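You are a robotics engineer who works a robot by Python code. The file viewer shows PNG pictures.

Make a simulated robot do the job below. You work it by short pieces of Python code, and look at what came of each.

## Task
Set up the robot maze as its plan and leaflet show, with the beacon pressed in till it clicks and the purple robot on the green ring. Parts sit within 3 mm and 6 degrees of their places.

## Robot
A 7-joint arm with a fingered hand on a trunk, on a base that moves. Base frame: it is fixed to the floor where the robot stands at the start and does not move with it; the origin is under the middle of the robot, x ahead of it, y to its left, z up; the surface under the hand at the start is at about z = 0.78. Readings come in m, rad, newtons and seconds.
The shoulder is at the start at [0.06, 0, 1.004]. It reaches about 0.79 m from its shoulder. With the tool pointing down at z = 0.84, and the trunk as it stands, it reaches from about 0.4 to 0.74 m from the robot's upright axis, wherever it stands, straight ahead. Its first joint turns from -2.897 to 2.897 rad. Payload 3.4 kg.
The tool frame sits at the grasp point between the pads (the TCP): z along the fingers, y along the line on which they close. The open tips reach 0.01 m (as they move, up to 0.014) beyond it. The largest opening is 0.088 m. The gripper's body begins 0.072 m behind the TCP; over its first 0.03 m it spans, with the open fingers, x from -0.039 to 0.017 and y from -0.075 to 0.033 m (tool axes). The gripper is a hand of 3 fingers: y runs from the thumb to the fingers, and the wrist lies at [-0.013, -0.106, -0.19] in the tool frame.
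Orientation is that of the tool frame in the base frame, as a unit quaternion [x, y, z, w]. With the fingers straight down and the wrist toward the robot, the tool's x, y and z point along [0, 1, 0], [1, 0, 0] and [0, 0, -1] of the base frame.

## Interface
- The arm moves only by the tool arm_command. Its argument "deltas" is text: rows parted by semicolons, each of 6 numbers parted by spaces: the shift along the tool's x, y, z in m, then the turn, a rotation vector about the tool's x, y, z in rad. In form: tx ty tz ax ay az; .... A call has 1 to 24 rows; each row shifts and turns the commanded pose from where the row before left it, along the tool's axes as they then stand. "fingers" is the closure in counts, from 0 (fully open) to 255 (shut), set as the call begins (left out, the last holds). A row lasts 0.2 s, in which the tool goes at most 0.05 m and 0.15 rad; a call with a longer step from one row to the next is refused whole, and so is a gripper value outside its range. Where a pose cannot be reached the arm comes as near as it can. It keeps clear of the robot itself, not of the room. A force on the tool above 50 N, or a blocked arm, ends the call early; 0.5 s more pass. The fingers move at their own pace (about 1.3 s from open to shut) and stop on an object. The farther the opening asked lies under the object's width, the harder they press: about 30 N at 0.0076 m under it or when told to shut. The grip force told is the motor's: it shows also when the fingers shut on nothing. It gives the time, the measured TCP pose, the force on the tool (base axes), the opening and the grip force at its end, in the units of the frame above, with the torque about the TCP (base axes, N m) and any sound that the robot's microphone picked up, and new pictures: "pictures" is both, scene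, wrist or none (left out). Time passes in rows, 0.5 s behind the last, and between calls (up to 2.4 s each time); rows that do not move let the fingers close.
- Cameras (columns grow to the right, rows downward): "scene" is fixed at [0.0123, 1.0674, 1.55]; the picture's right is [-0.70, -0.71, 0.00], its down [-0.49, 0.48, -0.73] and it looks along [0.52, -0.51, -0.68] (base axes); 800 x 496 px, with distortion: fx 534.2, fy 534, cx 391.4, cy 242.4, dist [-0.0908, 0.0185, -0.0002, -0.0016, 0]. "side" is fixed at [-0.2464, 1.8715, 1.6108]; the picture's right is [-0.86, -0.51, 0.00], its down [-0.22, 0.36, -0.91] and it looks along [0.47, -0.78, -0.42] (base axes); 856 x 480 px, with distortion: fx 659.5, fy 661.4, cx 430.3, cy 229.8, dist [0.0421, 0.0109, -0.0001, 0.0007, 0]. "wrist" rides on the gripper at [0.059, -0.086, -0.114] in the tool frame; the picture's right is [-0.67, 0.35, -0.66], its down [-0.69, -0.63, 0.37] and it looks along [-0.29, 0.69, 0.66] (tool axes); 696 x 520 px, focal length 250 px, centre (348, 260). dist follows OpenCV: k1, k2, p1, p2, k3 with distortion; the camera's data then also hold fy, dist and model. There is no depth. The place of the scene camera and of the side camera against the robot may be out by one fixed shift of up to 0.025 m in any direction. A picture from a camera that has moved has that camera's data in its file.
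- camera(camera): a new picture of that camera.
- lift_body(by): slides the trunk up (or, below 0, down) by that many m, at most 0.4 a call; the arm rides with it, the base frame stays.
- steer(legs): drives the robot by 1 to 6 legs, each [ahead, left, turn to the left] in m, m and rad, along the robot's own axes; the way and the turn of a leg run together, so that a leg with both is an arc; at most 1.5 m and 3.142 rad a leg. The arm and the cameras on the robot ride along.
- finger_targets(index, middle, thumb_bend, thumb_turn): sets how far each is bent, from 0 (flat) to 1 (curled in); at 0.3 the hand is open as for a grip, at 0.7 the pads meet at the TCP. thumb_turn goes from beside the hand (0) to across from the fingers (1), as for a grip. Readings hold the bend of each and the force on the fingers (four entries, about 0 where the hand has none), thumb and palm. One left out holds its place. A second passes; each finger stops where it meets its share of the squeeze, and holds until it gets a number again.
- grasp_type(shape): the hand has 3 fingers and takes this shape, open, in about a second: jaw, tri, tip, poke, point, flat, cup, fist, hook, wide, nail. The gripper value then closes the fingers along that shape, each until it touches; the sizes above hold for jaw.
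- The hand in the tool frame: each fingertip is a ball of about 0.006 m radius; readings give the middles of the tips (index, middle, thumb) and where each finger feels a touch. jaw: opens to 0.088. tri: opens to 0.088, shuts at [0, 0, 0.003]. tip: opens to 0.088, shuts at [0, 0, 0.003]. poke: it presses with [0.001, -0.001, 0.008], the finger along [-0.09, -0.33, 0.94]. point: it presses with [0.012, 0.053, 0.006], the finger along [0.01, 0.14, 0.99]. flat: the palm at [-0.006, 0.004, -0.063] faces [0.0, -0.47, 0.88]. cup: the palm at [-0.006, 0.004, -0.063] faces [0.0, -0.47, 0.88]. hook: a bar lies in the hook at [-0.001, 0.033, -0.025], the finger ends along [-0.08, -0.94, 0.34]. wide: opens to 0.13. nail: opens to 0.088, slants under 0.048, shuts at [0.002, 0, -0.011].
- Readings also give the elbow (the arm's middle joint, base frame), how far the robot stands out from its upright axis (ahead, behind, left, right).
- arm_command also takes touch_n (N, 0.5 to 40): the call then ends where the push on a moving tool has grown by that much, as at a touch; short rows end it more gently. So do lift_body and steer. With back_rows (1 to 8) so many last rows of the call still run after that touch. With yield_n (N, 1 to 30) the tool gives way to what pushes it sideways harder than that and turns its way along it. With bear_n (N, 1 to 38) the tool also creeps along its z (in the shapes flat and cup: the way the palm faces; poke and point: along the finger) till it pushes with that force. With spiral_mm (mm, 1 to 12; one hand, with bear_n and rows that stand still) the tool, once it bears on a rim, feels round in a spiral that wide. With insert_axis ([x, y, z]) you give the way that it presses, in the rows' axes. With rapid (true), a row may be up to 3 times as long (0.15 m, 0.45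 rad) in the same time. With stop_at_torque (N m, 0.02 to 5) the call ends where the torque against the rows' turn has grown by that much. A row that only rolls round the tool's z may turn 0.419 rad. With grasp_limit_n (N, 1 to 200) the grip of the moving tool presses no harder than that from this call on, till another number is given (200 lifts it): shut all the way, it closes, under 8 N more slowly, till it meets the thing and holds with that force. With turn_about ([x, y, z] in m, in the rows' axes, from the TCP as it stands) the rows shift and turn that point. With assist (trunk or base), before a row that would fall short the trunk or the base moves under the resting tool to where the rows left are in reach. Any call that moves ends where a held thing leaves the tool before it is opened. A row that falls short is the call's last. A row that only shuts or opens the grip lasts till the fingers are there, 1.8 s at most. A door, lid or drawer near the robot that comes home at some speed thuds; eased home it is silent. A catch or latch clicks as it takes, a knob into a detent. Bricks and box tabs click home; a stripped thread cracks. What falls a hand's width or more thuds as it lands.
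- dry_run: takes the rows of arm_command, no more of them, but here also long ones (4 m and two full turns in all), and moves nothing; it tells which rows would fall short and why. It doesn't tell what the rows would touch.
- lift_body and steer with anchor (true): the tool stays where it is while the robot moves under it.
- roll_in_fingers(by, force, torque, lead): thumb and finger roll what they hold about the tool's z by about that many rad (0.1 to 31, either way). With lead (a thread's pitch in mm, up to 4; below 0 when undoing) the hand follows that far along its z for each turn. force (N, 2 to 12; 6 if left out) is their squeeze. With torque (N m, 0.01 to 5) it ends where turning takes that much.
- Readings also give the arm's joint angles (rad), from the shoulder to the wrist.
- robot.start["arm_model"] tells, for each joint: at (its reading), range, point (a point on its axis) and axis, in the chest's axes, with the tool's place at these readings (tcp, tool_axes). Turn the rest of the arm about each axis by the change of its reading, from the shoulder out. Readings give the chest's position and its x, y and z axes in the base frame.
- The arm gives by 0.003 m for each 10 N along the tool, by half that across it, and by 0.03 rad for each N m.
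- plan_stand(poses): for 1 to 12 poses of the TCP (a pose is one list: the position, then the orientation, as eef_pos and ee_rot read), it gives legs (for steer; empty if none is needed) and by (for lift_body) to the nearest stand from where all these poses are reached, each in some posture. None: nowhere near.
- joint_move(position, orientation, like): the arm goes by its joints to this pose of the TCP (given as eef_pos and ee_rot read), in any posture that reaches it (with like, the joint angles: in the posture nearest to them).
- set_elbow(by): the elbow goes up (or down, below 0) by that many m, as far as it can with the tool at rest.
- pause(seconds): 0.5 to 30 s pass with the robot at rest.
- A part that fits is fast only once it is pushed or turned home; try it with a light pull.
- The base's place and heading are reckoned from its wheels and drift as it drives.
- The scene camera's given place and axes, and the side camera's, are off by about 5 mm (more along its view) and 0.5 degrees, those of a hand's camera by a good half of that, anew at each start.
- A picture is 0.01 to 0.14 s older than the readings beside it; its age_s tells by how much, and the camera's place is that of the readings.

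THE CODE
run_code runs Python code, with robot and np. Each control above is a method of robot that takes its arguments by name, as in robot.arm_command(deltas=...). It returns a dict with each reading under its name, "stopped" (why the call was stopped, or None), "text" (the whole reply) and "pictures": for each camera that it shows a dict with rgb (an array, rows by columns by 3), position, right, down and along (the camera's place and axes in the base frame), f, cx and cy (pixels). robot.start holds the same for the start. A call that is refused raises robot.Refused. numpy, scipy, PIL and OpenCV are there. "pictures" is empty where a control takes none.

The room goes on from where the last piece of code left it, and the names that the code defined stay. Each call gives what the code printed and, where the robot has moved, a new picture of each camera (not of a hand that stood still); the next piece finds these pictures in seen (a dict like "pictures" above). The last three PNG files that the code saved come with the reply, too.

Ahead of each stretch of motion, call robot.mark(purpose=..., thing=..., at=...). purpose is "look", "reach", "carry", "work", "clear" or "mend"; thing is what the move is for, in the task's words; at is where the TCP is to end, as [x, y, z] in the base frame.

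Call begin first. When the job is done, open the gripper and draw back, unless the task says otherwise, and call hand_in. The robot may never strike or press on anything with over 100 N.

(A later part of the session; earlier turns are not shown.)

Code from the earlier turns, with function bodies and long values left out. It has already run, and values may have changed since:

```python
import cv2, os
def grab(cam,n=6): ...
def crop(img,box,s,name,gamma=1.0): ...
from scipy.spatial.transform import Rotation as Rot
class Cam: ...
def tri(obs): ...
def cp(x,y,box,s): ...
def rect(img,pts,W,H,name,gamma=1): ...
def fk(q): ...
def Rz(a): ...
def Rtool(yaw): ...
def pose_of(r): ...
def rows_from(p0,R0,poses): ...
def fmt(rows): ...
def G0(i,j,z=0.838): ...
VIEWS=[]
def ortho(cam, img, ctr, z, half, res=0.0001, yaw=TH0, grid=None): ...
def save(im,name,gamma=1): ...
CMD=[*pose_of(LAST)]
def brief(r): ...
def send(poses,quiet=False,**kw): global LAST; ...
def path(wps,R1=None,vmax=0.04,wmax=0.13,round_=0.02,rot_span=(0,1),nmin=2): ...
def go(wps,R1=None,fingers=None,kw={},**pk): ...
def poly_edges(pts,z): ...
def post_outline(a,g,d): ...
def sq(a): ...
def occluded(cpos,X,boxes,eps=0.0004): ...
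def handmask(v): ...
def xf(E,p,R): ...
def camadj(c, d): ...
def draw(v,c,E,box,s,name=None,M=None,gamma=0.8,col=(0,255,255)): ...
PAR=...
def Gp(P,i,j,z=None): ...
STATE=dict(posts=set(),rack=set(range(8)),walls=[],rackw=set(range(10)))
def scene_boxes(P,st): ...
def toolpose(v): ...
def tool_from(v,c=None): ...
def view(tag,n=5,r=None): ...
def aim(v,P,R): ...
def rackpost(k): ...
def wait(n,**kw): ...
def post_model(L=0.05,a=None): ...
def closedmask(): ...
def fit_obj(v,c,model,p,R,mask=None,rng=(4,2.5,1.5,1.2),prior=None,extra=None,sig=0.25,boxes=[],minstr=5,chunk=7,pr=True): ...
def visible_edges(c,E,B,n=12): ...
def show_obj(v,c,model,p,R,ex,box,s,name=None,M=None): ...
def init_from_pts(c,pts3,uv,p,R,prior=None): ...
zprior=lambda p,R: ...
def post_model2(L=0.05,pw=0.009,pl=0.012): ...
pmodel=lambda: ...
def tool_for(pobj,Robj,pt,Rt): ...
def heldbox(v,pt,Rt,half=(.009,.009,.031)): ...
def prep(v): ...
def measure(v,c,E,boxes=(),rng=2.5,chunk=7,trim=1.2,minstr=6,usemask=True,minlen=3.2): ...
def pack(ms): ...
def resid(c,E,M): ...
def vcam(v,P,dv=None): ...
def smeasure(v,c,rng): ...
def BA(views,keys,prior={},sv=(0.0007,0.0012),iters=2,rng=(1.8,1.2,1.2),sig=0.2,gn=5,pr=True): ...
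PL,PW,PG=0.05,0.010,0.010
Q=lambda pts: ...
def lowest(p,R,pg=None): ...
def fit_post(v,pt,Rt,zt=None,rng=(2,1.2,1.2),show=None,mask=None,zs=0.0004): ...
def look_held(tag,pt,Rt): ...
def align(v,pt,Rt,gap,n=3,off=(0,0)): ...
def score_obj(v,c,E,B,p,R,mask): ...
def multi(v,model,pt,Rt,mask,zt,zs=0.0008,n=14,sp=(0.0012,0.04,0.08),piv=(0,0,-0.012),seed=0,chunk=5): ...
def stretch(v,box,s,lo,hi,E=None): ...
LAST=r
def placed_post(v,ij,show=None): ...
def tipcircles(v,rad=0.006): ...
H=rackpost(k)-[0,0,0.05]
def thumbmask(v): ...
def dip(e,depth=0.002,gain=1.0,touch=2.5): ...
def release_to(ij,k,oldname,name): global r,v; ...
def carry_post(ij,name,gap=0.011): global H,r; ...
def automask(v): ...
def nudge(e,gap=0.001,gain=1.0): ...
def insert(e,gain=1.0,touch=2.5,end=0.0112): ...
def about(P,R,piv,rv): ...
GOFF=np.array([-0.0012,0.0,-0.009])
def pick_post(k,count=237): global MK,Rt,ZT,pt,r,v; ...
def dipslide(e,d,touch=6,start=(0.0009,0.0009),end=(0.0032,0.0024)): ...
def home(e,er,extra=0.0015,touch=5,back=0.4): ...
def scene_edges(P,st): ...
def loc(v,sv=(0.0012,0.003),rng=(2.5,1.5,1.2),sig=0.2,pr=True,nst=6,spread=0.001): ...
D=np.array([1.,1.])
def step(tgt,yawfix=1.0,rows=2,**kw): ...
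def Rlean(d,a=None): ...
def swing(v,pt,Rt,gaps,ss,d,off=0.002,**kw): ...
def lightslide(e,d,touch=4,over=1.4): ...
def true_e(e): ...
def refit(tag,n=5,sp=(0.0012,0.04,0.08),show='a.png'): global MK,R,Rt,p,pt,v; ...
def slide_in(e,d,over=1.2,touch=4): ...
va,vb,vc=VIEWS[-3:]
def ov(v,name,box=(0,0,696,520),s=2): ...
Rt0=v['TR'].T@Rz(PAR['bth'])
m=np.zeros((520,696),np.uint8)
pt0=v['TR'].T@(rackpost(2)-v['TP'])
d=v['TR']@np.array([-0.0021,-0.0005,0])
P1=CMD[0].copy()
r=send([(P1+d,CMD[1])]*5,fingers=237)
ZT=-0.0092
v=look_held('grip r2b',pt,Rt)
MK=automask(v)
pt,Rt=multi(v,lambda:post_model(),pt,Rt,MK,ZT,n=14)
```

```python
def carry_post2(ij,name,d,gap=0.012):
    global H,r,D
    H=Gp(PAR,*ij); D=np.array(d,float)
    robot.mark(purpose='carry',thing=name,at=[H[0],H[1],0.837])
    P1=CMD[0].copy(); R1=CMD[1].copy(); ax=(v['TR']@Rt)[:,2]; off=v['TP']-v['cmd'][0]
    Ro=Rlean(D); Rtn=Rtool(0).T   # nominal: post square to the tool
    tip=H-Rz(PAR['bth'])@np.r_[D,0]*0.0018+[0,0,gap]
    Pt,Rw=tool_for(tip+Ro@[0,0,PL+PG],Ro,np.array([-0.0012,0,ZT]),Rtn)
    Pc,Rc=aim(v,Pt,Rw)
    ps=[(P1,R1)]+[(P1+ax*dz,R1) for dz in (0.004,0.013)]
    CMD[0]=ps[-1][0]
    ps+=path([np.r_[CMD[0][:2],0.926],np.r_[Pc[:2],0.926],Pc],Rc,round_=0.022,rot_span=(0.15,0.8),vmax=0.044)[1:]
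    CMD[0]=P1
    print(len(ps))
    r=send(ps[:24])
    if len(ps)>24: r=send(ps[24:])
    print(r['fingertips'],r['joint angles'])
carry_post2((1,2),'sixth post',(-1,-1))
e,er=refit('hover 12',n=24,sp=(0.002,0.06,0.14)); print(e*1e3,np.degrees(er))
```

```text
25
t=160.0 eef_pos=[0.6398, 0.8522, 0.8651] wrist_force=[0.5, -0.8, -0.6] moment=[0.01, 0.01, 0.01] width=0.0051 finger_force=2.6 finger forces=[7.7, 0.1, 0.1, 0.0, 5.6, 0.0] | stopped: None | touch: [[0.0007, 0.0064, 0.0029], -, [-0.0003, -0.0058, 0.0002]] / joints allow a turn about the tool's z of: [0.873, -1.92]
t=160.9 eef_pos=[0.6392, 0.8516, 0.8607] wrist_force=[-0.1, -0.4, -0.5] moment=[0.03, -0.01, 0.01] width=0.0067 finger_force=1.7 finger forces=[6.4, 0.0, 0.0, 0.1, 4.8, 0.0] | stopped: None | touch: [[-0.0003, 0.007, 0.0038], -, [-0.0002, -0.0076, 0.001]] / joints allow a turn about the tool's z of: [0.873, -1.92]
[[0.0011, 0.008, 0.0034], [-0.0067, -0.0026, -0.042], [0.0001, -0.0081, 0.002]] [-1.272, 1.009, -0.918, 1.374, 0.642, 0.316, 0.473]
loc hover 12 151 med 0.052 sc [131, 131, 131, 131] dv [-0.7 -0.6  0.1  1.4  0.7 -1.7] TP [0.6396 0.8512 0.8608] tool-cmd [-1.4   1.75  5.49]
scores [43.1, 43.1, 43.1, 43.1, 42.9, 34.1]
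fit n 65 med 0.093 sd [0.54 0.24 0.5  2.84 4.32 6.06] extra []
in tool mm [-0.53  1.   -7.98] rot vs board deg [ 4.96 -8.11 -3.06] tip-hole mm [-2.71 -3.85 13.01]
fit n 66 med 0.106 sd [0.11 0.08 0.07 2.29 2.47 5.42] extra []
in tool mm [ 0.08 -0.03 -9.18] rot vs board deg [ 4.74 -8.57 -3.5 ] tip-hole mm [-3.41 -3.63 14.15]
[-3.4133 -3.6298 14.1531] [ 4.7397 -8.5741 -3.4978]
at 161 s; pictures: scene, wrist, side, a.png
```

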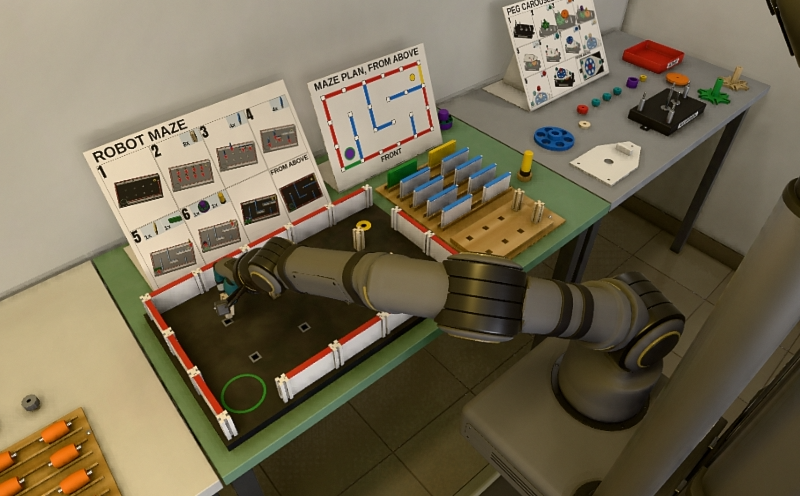

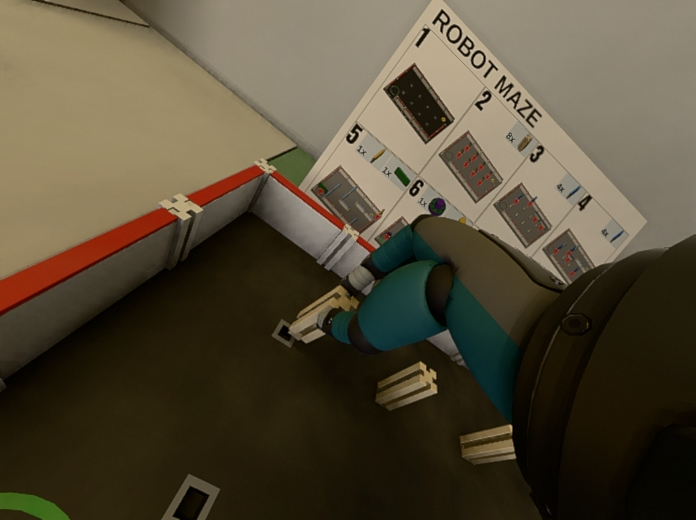

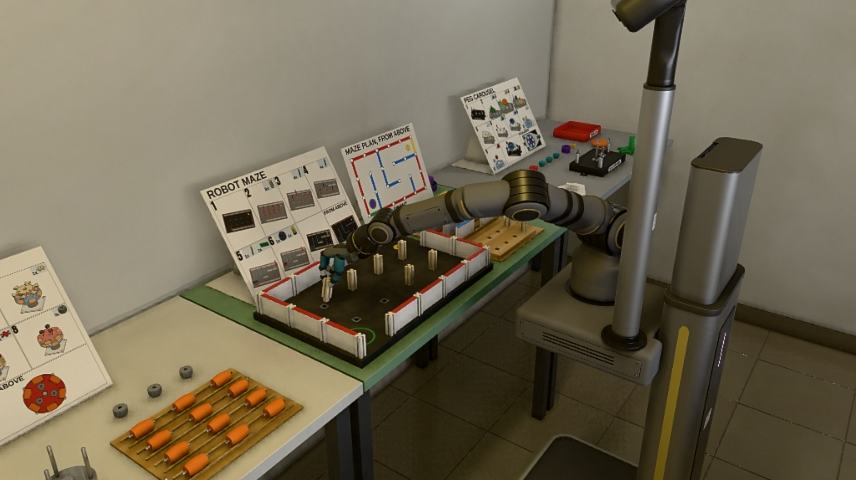

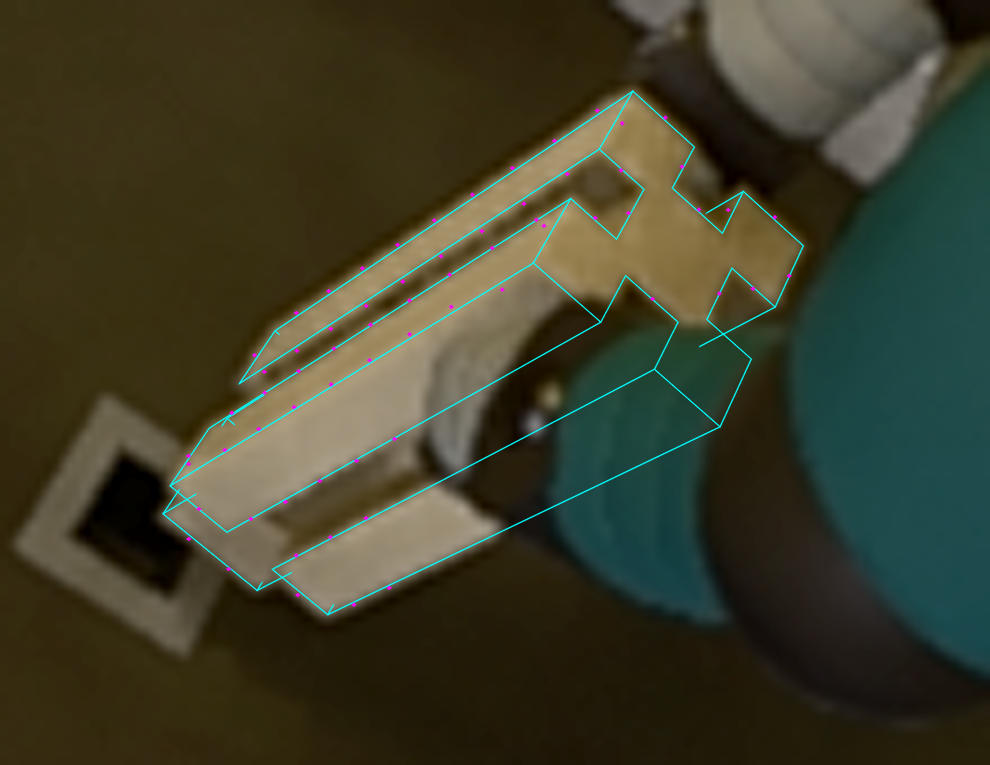

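```python
r=swing(v,pt,Rt,[0.011,0.007,0.004,0.004,0.004],[0.35,0.8,1,1,1],D,off=0.0017)
e,er=refit('lean 12',n=10); print(e*1e3,np.degrees(er))
```

```text
t=162.2 eef_pos=[0.6433, 0.8527, 0.8503] wrist_force=[-1.0, -0.3, 0.2] moment=[0.01, 0.0, -0.01] width=0.0041 finger_force=1.4 finger forces=[6.7, 0.1, 0.1, 0.0, 4.5, 0.0] | stopped: None | mean force: [-0.39, 0.27, -0.28] / touch: [[-0.0006, 0.0072, 0.0032], -, [-0.0002, -0.0073, 0.0011]] / joints allow a turn about the tool's z of: [1.047, -1.92]
loc lean 12 134 med 0.061 sc [111, 111, 111, 111] dv [-0.2  0.4 -0.5 -0.1 -0.5  0.1] TP [0.6427 0.8521 0.8495] tool-cmd [-0.97  2.49  5.33]
scores [37.6, 37.6, 37.6, 37.6, 37.6, 37.6]
fit n 63 med 0.111 sd [0.67 0.18 0.53 2.98 5.37 6.63] extra []
in tool mm [-1.25  1.12 -7.1 ] rot vs board deg [ 11.06 -12.99   1.81] tip-hole mm [4.95 2.56 2.24]
fit n 63 med 0.136 sd [0.12 0.08 0.07 2.65 2.81 6.11] extra []
in tool mm [-0.25 -0.68 -9.18] rot vs board deg [ 10.73 -13.87   1.29] tip-hole mm [3.64 2.69 4.17]
[3.643  2.6868 4.1694] [ 10.7257 -13.874    1.2949]
at 162 s; pictures: scene, wrist, side, a.png
```

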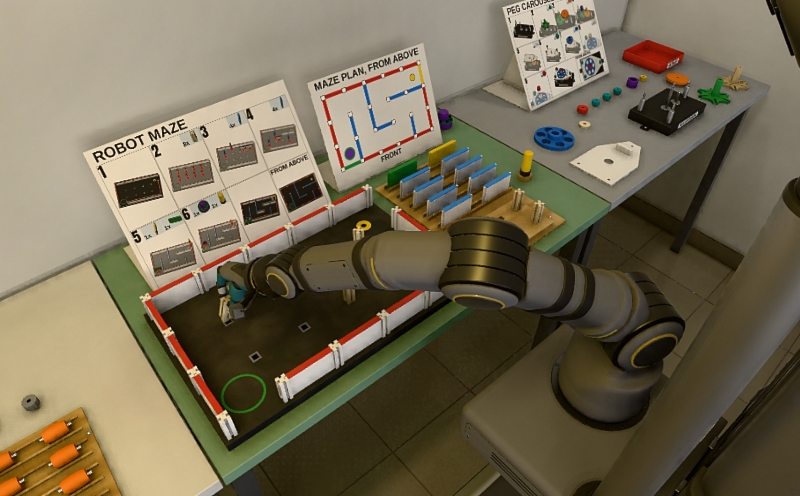

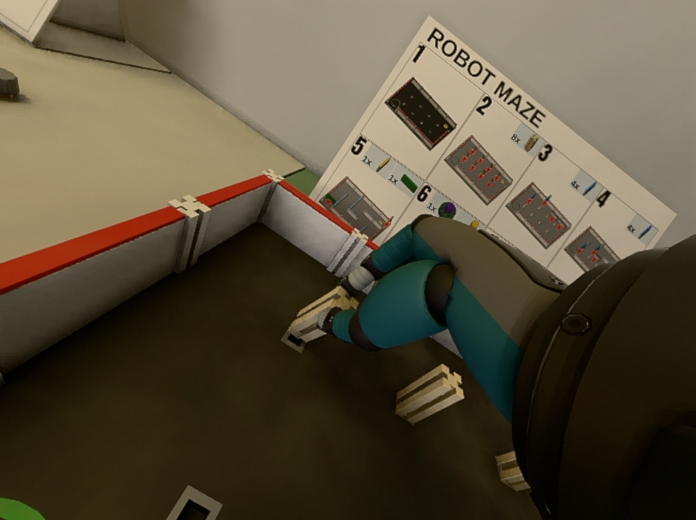

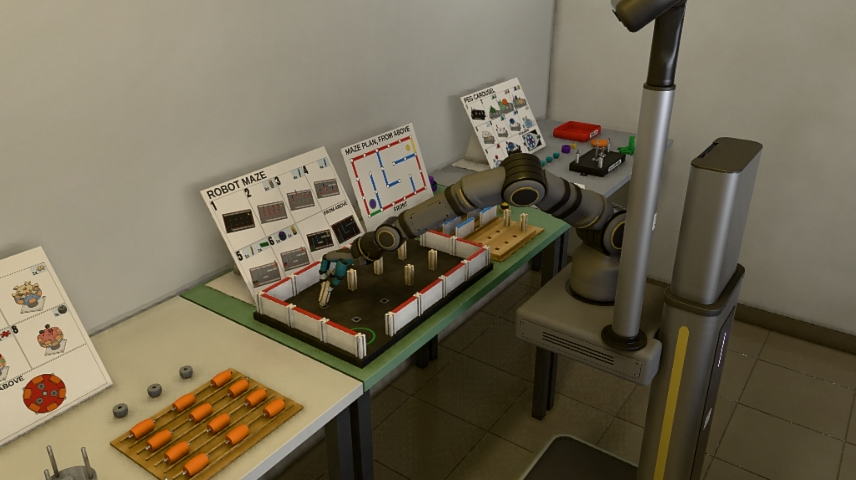

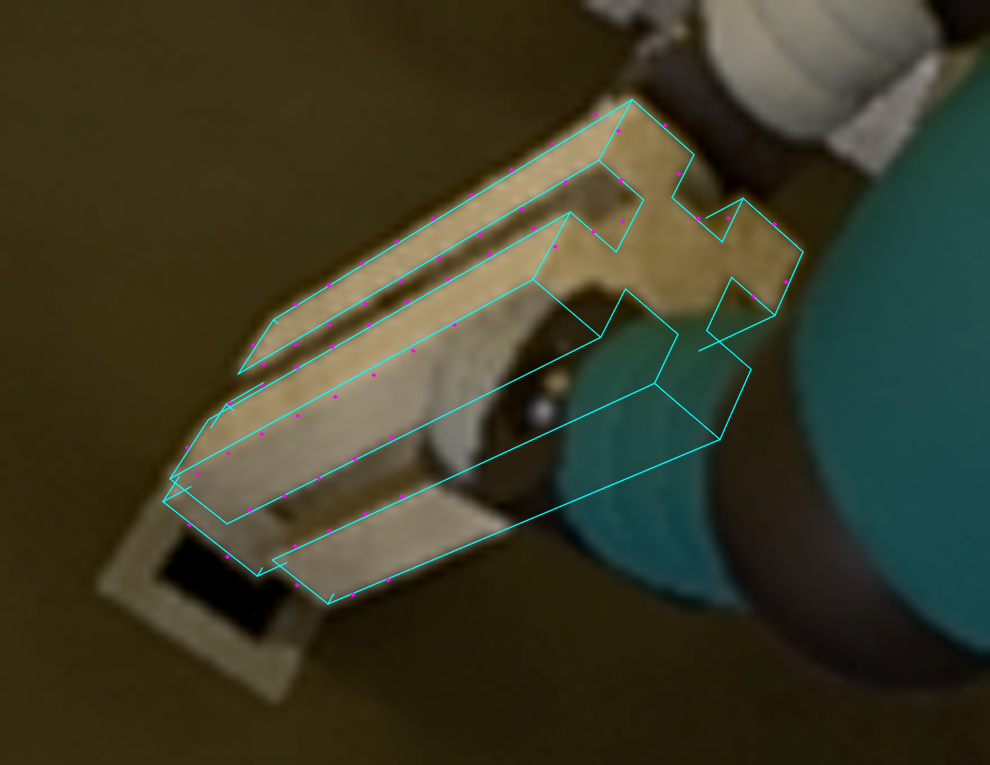

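```python
ZT=-0.0089
pt,Rt,p,R=fit_post(v,pt,Rt,zt=ZT,rng=(1.2,1.2),mask=MK,zs=0.00008); e=p+R@[0,0,-PL-PG]-H
r=step([1.5,1.5,1.0],yawfix=0,rows=3)
e,er=refit('dip 12'); print(e*1e3,np.degrees(er))
```

```text
fit n 63 med 0.138 sd [0.12 0.08 0.07 2.62 2.82 6.06] extra []
in tool mm [-0.38 -0.43 -8.88] rot vs board deg [ 10.75 -13.76   1.3 ] tip-hole mm [3.84 2.66 3.89]
t=164.3 eef_pos=[0.6414, 0.8501, 0.8456] wrist_force=[-1.0, 0.0, 2.4] moment=[0.0, -0.01, 0.01] width=0.0061 finger_force=1.0 finger forces=[7.5, 0.0, 0.0, 0.1, 6.0, 0.0] | stopped: None | mean force: [-0.19, -0.04, 1.11] / touch: [[0.0002, 0.007, 0.0031], -, [-0.0002, -0.0081, 0.0012]] / joints allow a turn about the tool's z of: [1.222, -1.92]
loc dip 12 142 med 0.048 sc [122, 122, 122, 122] dv [-0.6  0.4  0.1 -0.1  0.2 -0.4] TP [0.6415 0.8498 0.8462] tool-cmd [-0.    1.48  4.93]
scores [39.5, 39.5, 39.5, 18.5, 10.7]
fit n 67 med 0.109 sd [0.65 0.18 0.52 3.09 4.77 6.  ] extra []
in tool mm [-1.23  0.3  -7.64] rot vs board deg [ 12.45 -15.     0.53] tip-hole mm [4.93 1.42 0.06]
fit n 67 med 0.142 sd [0.12 0.08 0.07 2.74 2.83 5.47] extra []
in tool mm [-0.6  -0.76 -8.88] rot vs board deg [ 12.24 -15.46   0.22] tip-hole mm [4.09 1.5  1.21]
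[4.0874 1.4991 1.214 ] [ 12.2393 -15.4585   0.2221]
at 164 s; pictures: scene, wrist, side, a.png
```

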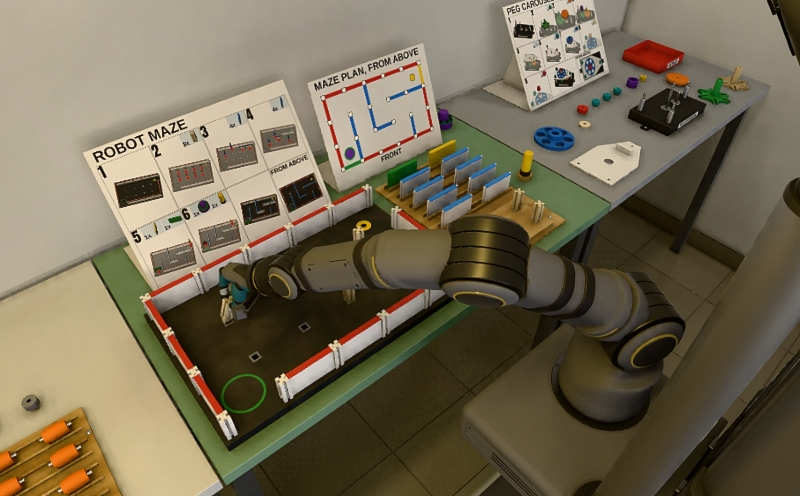

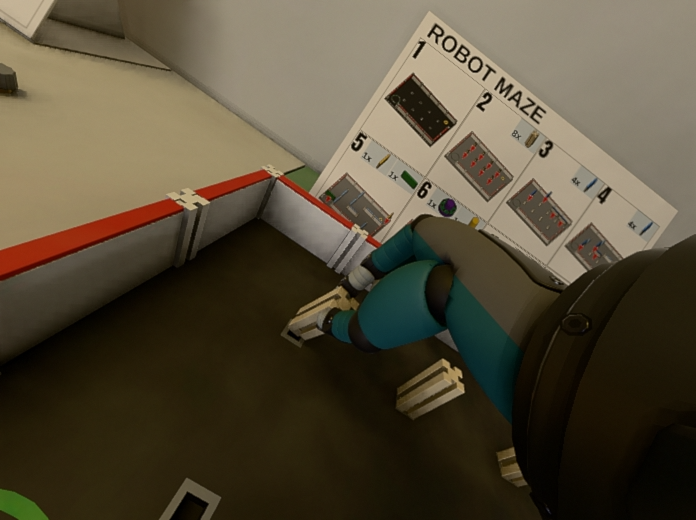

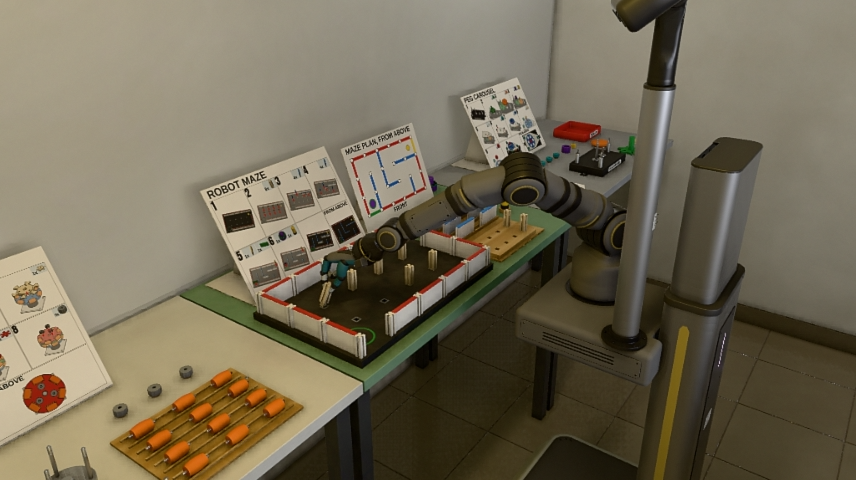

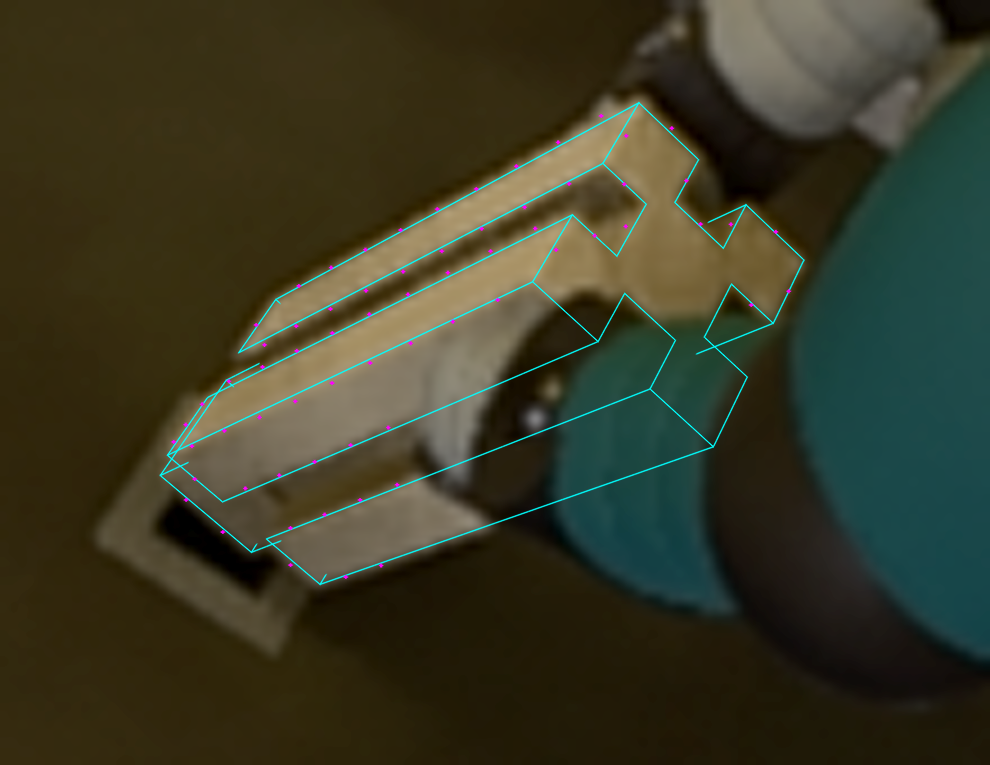

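```python
ZT=-0.00845
P1,R1=CMD[0].copy(),CMD[1].copy()
r=send([(P1+np.array(q)*1e-3,R1) for q in ([0,0,1.2],[-0.8,0,1.3],[-2.2,-0.1,1.0],[-2.2,-0.1,1.0],[-2.2,-0.1,1.0],[-2.2,-0.1,1.0])])
e,er=refit('unload 12'); print(e*1e3,np.degrees(er))
```

```text
t=165.6 eef_pos=[0.6381, 0.851, 0.8468] wrist_force=[0.0, 0.1, -0.2] moment=[0.0, 0.03, 0.01] width=0.0051 finger_force=0.2 finger forces=[6.9, 0.0, 0.0, 0.1, 6.1, 0.0] | stopped: None | mean force: [-0.41, 0.47, -0.01] / touch: [[0.0001, 0.0064, 0.0018], -, [-0.0001, -0.007, 0.0009]] / joints allow a turn about the tool's z of: [1.222, -1.92]
loc unload 12 142 med 0.047 sc [121, 121, 121, 121] dv [ 1.3 -0.2  0.6  1.  -0.2 -0.9] TP [0.6385 0.8502 0.8467] tool-cmd [-0.8   1.96  4.44]
scores [40.2, 40.1, 40.1, 40.1, 13.1]
fit n 62 med 0.105 sd [0.79 0.2  0.62 2.95 5.33 7.22] extra []
in tool mm [-1.    1.11 -7.23] rot vs board deg [ 11.58 -14.29   0.09] tip-hole mm [2.17 1.15 0.07]
fit n 63 med 0.113 sd [0.14 0.08 0.07 2.7  2.92 5.73] extra []
in tool mm [-0.43  0.1  -8.44] rot vs board deg [ 11.46 -14.71  -0.33] tip-hole mm [1.35 1.26 1.19]
[1.3526 1.2565 1.1937] [ 11.4575 -14.7063  -0.3338]
at 166 s; pictures: scene, wrist, side, a.png
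```

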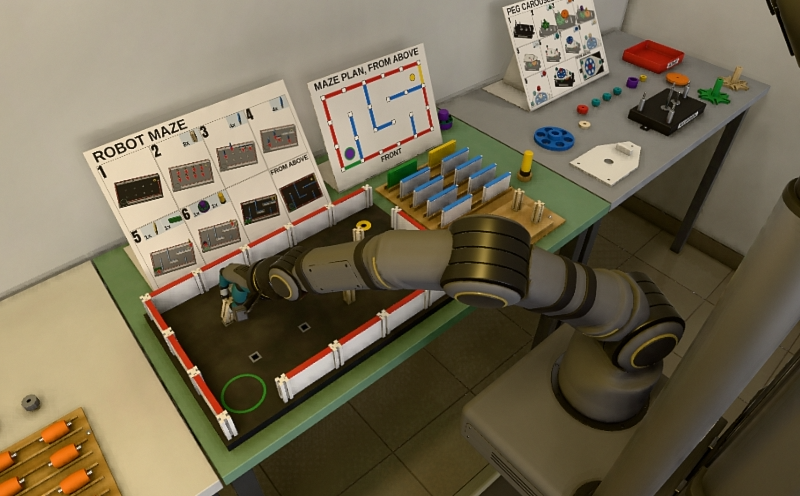

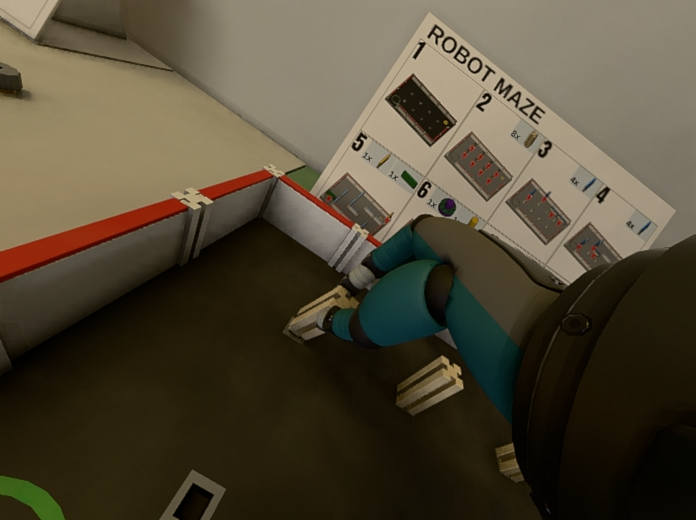

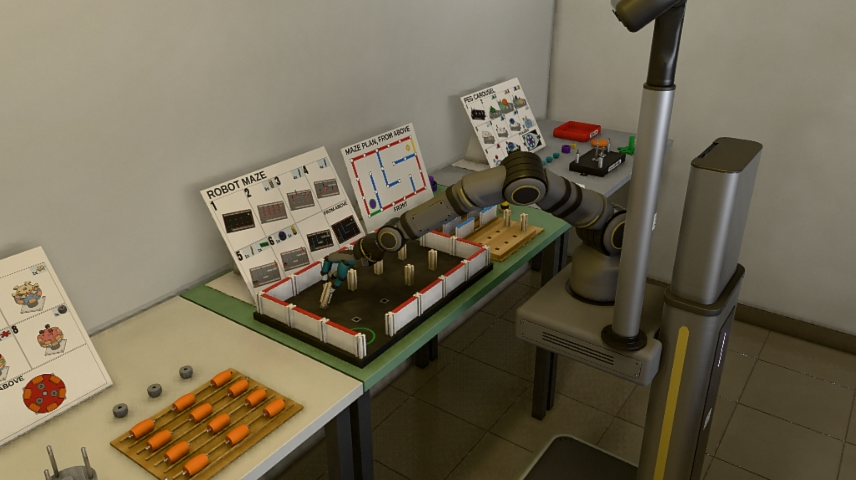

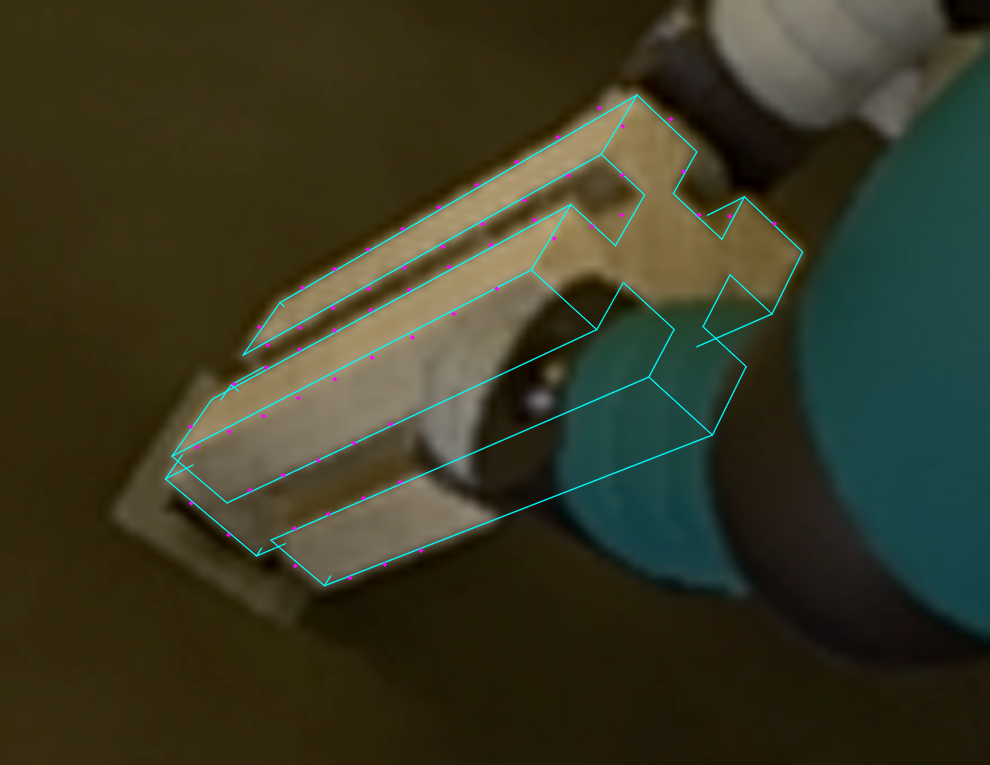

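```python
r=slide_in(e,D)
e,er=refit('slide 12'); print(e*1e3,np.degrees(er))
```

```text
t=167.4 eef_pos=[0.6361, 0.8491, 0.8418] wrist_force=[-0.2, -0.4, 2.4] moment=[-0.02, -0.01, -0.01] width=0.0052 finger_force=0.4 finger forces=[7.4, 0.0, 0.1, 0.0, 5.9, 0.0] | stopped: None | mean force: [-0.44, -0.12, 2.41] / touch: [[0.0002, 0.0083, 0.0016], -, [-0.0003, -0.0081, 0.0016]] / joints allow a turn about the tool's z of: [1.222, -1.92]
loc slide 12 150 med 0.045 sc [130, 130, 130, 130] dv [ 0.8  0.  -0.3 -0.8  0.4 -0.2] TP [0.6364 0.8485 0.8426] tool-cmd [-0.85  2.07  4.38]
scores [33.5, 33.5, 33.5, 33.5, 12.7]
fit n 59 med 0.147 sd [0.86 0.22 0.67 3.44 6.81 7.15] extra []
in tool mm [-1.63  1.44 -6.81] rot vs board deg [ 12.88 -15.81   0.51] tip-hole mm [ 1.99  0.28 -3.77]
fit n 58 med 0.165 sd [0.14 0.08 0.07 2.97 3.66 5.94] extra []
in tool mm [-0.85  0.02 -8.44] rot vs board deg [ 12.6  -16.59   0.06] tip-hole mm [ 1.04  0.33 -2.23]
[ 1.038   0.3346 -2.225 ] [ 12.5983 -16.5912   0.0552]
at 167 s; pictures: scene, wrist, side, a.png
```

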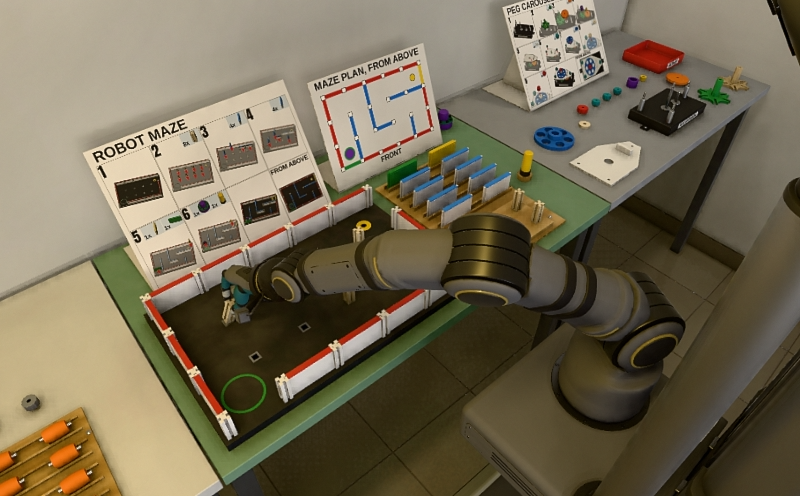

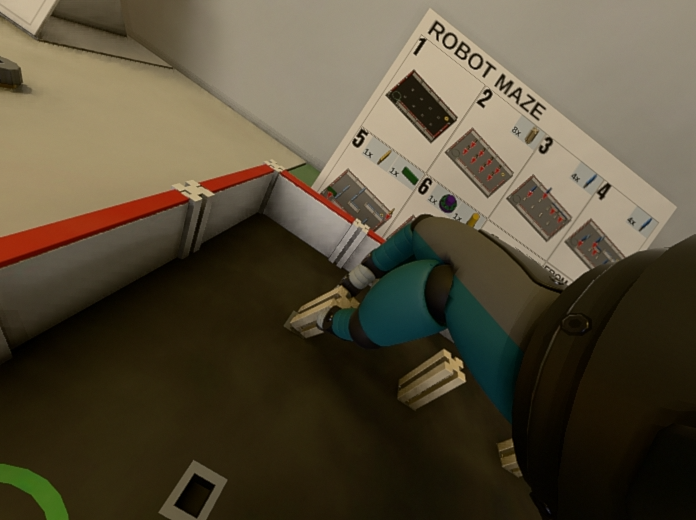

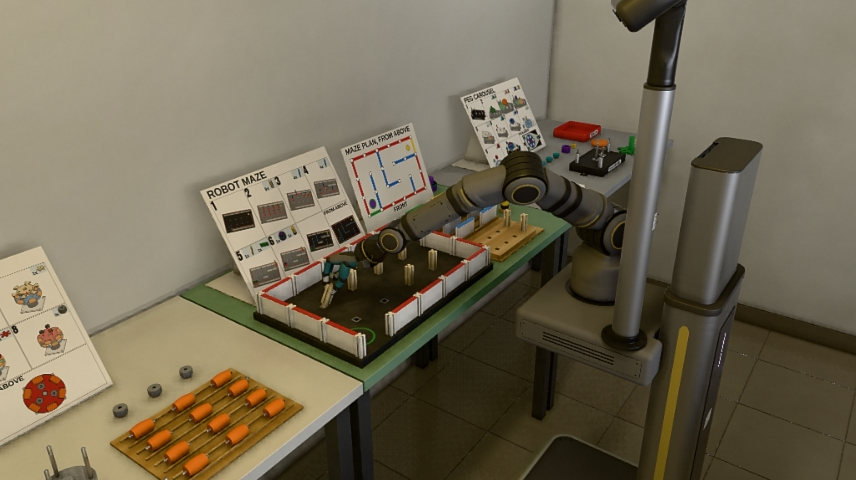

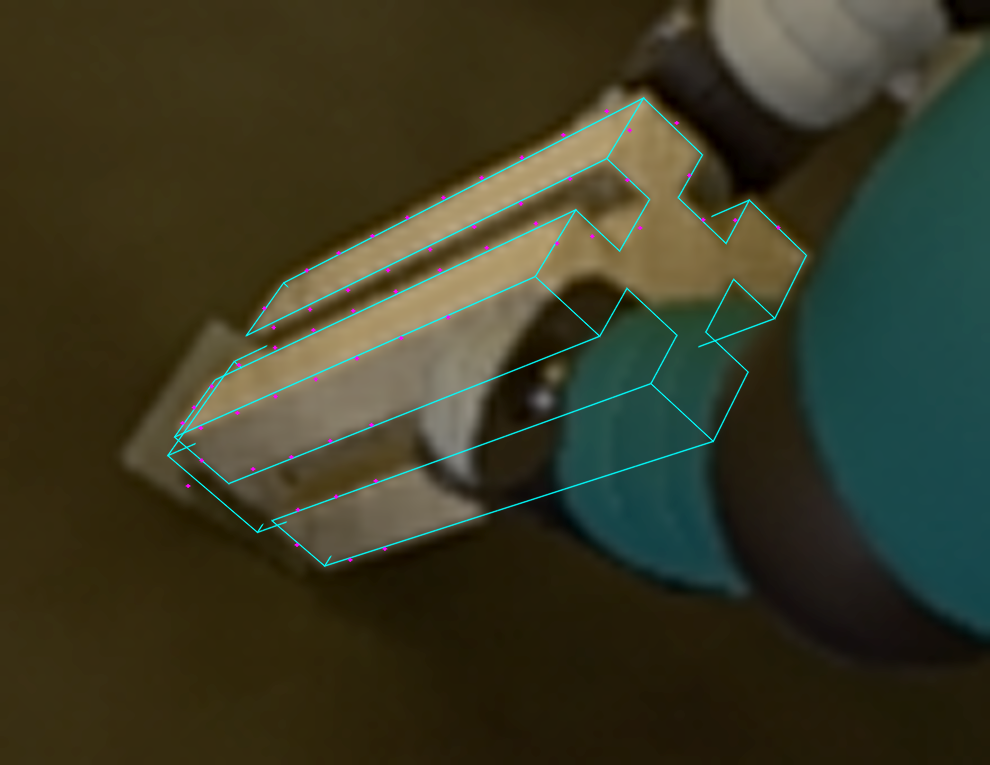

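```python
def home2(e,er,extra=0.001,touch=5,back=0.2):
    P1,R1=CMD[0].copy(),CMD[1].copy(); Dz=PG+e[2]+extra
    piv=P1+(p+R@[0,0,-PL-PG]-v['TP']); ps=[]
    for s,w in ((0.0,.2),(0.12,.5),(0.3,.8),(0.58,1),(0.84,1),(0.95,1),(1,1),(1,1),(1,1)):
        P_,_=about(P1,R1,piv,-er*w); _,R_=about(P1,R1,piv,-er*w*np.array([1-back,1-back,1])); ps.append((P_-[0,0,Dz*s],R_))
    return send(ps,touch_n=touch)
def check_home(tag):
    global pt,Rt
    vv=view('x',n=1); VIEWS.pop()
    tp,tr=toolpose(vv); Rt=tr.T@Rz(PAR['bth']); pt=tr.T@(H+[0,0,PL]-tp); print('if seated',pt)
    e,er=refit(tag,n=12); print(e*1e3,np.degrees(er)); return e,er
r=home2(e,er)
e,er=check_home('home 12')
```

```text
t=169.4 eef_pos=[0.6518, 0.8604, 0.8382] wrist_force=[-1.1, 0.3, 1.9] moment=[0.0, 0.03, -0.01] width=0.005 finger_force=0.6 finger forces=[6.5, 0.1, 0.1, 0.0, 7.1, 0.1] | stopped: None | mean force: [-1.2, -0.18, 1.93] / touch: [[-0.0004, 0.0068, 0.001], -, [-0.0001, -0.0071, 0.0014]] / joints allow a turn about the tool's z of: [0.524, -1.396]
if seated [-0.001  -0.0018 -0.0082]
loc home 12 151 med 0.094 sc [113, 113, 113, 113] dv [-0.8 -0.4  0.4 -2.4  3.6 -1.9] TP [0.6525 0.8599 0.838 ] tool-cmd [0.63 2.32 5.35]
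scores [43.5, 35.0, 35.0, 35.0, 35.0, 35.0]
fit n 65 med 0.114 sd [0.52 0.27 0.6  3.43 6.41 5.11] extra []
in tool mm [-0.25  1.5  -7.91] rot vs board deg [-1.19  2.94 -0.58] tip-hole mm [  0.48  -0.41 -10.43]
fit n 65 med 0.108 sd [0.11 0.08 0.08 2.68 3.6  4.97] extra []
in tool mm [ 0.    1.04 -8.45] rot vs board deg [-1.3   2.62 -0.67] tip-hole mm [ 0.35 -0.31 -9.9 ]
[ 0.3529 -0.3093 -9.8962] [-1.3034  2.6223 -0.673 ]
at 169 s; pictures: scene, wrist, side, a.png
```

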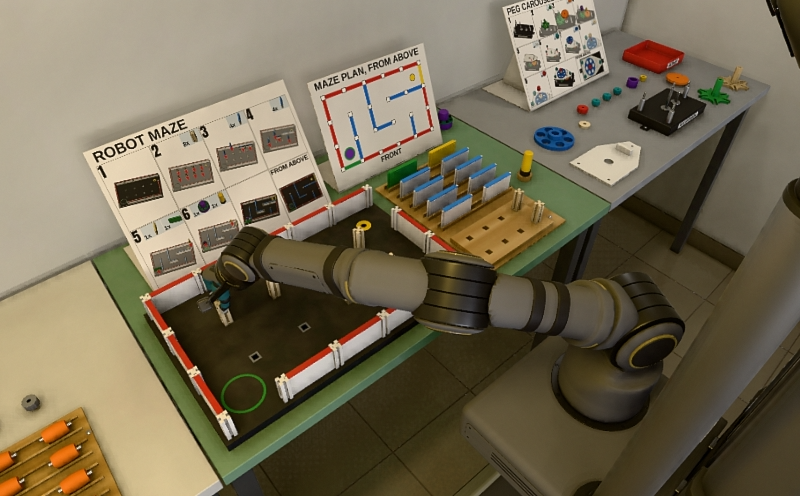

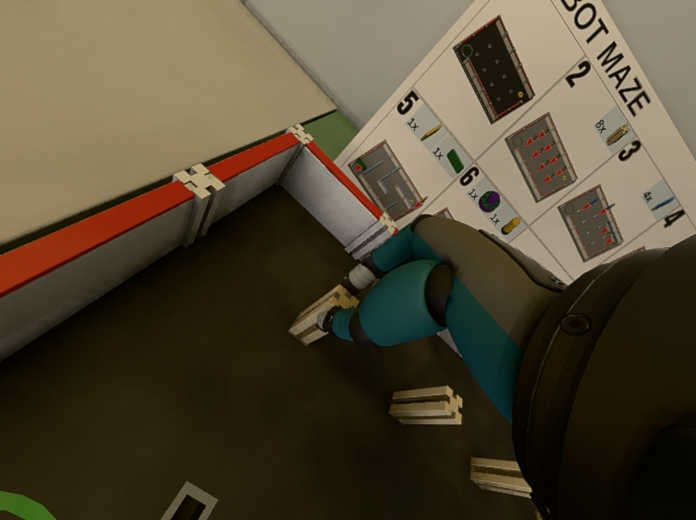

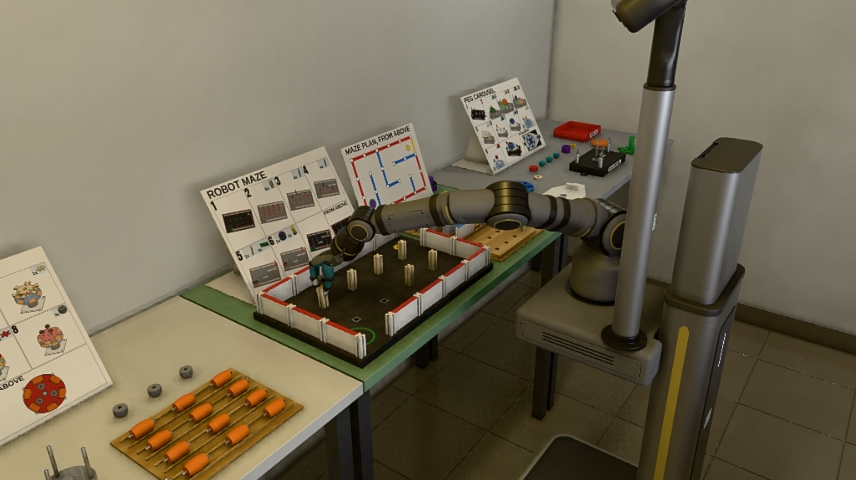

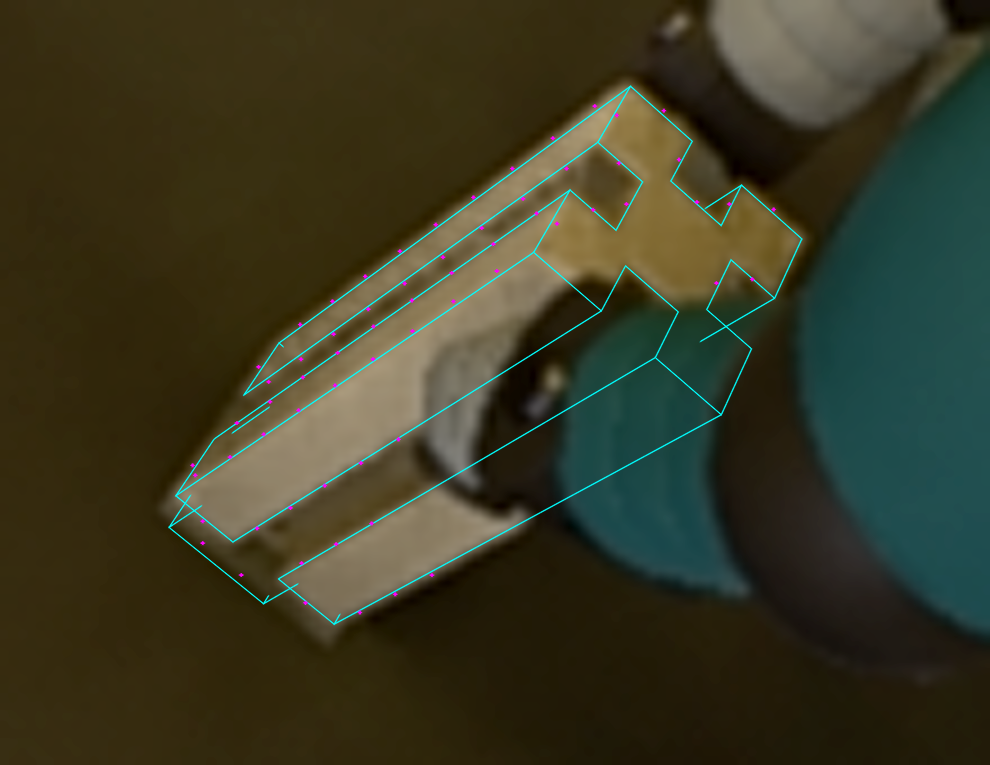

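```python
release_to((1,2),7,'sixth post','seventh post')
pick_post(7,count=237)
print(ZT, pt)
```

```text
Traceback (most recent call last):
  File "code100", line 1, in <module>
    release_to((1,2),7,'sixth post','seventh post')
    ~~~~~~~~~~^^^^^^^^^^^^^^^^^^^^^^^^^^^^^^^^^^^^^
  File "code50", line 11, in release_to
    r=send(ps,fingers=168)
  File "code11", line 13, in send
    r=robot.arm_command(deltas=fmt(rows),**kw)
Refused: the rows must be a list of 1 to 24 entries
at 169 s; pictures: none, as the robot has not moved
```

```python
def release_to(ij,k,oldname,name):
    global v,r
    STATE['posts'].add(ij)
    Pg=rackpost(k)-Rtool(PAR['bth'])@GOFF
    P1=CMD[0].copy(); R1=CMD[1].copy()
    robot.mark(purpose='clear',thing=oldname,at=[P1[0],P1[1],0.88])
    Pc=Pg+np.array([0.001,-0.002,0.020])
    for vm in (0.042,0.044,0.046,0.048,0.0495):
        ps=[(P1,R1)]+path([np.r_[P1[:2],0.89],np.r_[Pc[:2],0.89],Pc],Rtool(PAR['bth']),round_=0.025,rot_span=(0.15,0.8),vmax=vm)
        if len(ps)<=24: break
    print(len(ps),vm)
    r=send(ps,fingers=168)
    robot.mark(purpose='reach',thing=name,at=Pg.tolist())
    v=view('above r%d'%k); loc(v)
release_to((1,2),7,'sixth post','seventh post')
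pick_post(7,count=237)
print(ZT, pt)
```

```text
24 0.044
t=176.4 eef_pos=[0.4186, 0.2304, 0.8598] wrist_force=[-0.3, 0.0, 0.0] moment=[0.02, 0.0, -0.01] width=0.0325 finger_force=0.0 finger forces=[0.0, 0.0, 0.0, 0.0, 0.0, 0.1] | stopped: None | joints allow a turn about the tool's z of: [3.84, -2.094]
loc above r7 62 med 0.111 sc [32, 32, 32, 32] dv [ 0.2 -0.  -0.2  0.4 -1.1  2.5] TP [0.4185 0.23   0.8592] tool-cmd [-0.45  0.67  2.01]
t=177.5 eef_pos=[0.418, 0.2333, 0.8398] wrist_force=[-1.0, -0.2, 0.0] moment=[0.04, 0.0, 0.02] width=0.0325 finger_force=0.1 finger forces=[0.0, 0.0, 0.1, 0.0, 0.1, 0.0] | stopped: None | joints allow a turn about the tool's z of: [0.873, -2.094]
loc at r7 60 med 0.141 sc [29, 29, 29, 29] dv [-0.6  0.  -0.   0.7 -2.   0.8] TP [0.4188 0.2317 0.8391] tool-cmd [0.32 1.02 3.91]
post in tool [-1.6248 -0.7424 -7.0993]
t=179.4 eef_pos=[0.4176, 0.2331, 0.8393] wrist_force=[-0.3, 0.7, -0.7] moment=[0.06, 0.02, 0.01] width=0.0109 finger_force=8.5 finger forces=[16.9, 0.1, 0.1, 0.0, 8.4, 0.1] | stopped: None | mean force: [0.35, 0.65, 0.32] / touch: [[0.0001, 0.0066, 0.0041], -, [-0.0005, -0.0073, 0.0009]] / joints allow a turn about the tool's z of: [0.873, -2.094]
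[[0.0003, 0.0071, 0.0023], [-0.0085, -0.0022, -0.0493], [-0.0002, -0.0091, 0.0012]]
loc grip r7 45 med 0.087 sc [24, 24, 23, 23] dv [-0.3 -0.2  0.  -0.5 -3.  -0.6] TP [0.4185 0.2315 0.8387] tool-cmd [0.7  1.08 3.58]
scores [39.4, 39.4, 39.4, 39.4, 39.4, 39.4]
in hand [-1.86 -0.75 -7.23] [-1.22 -0.6  -1.56]
-0.00759928298498596 [-0.0019 -0.0007 -0.0072]
at 179 s; pictures: scene, wrist, side, a.png
```

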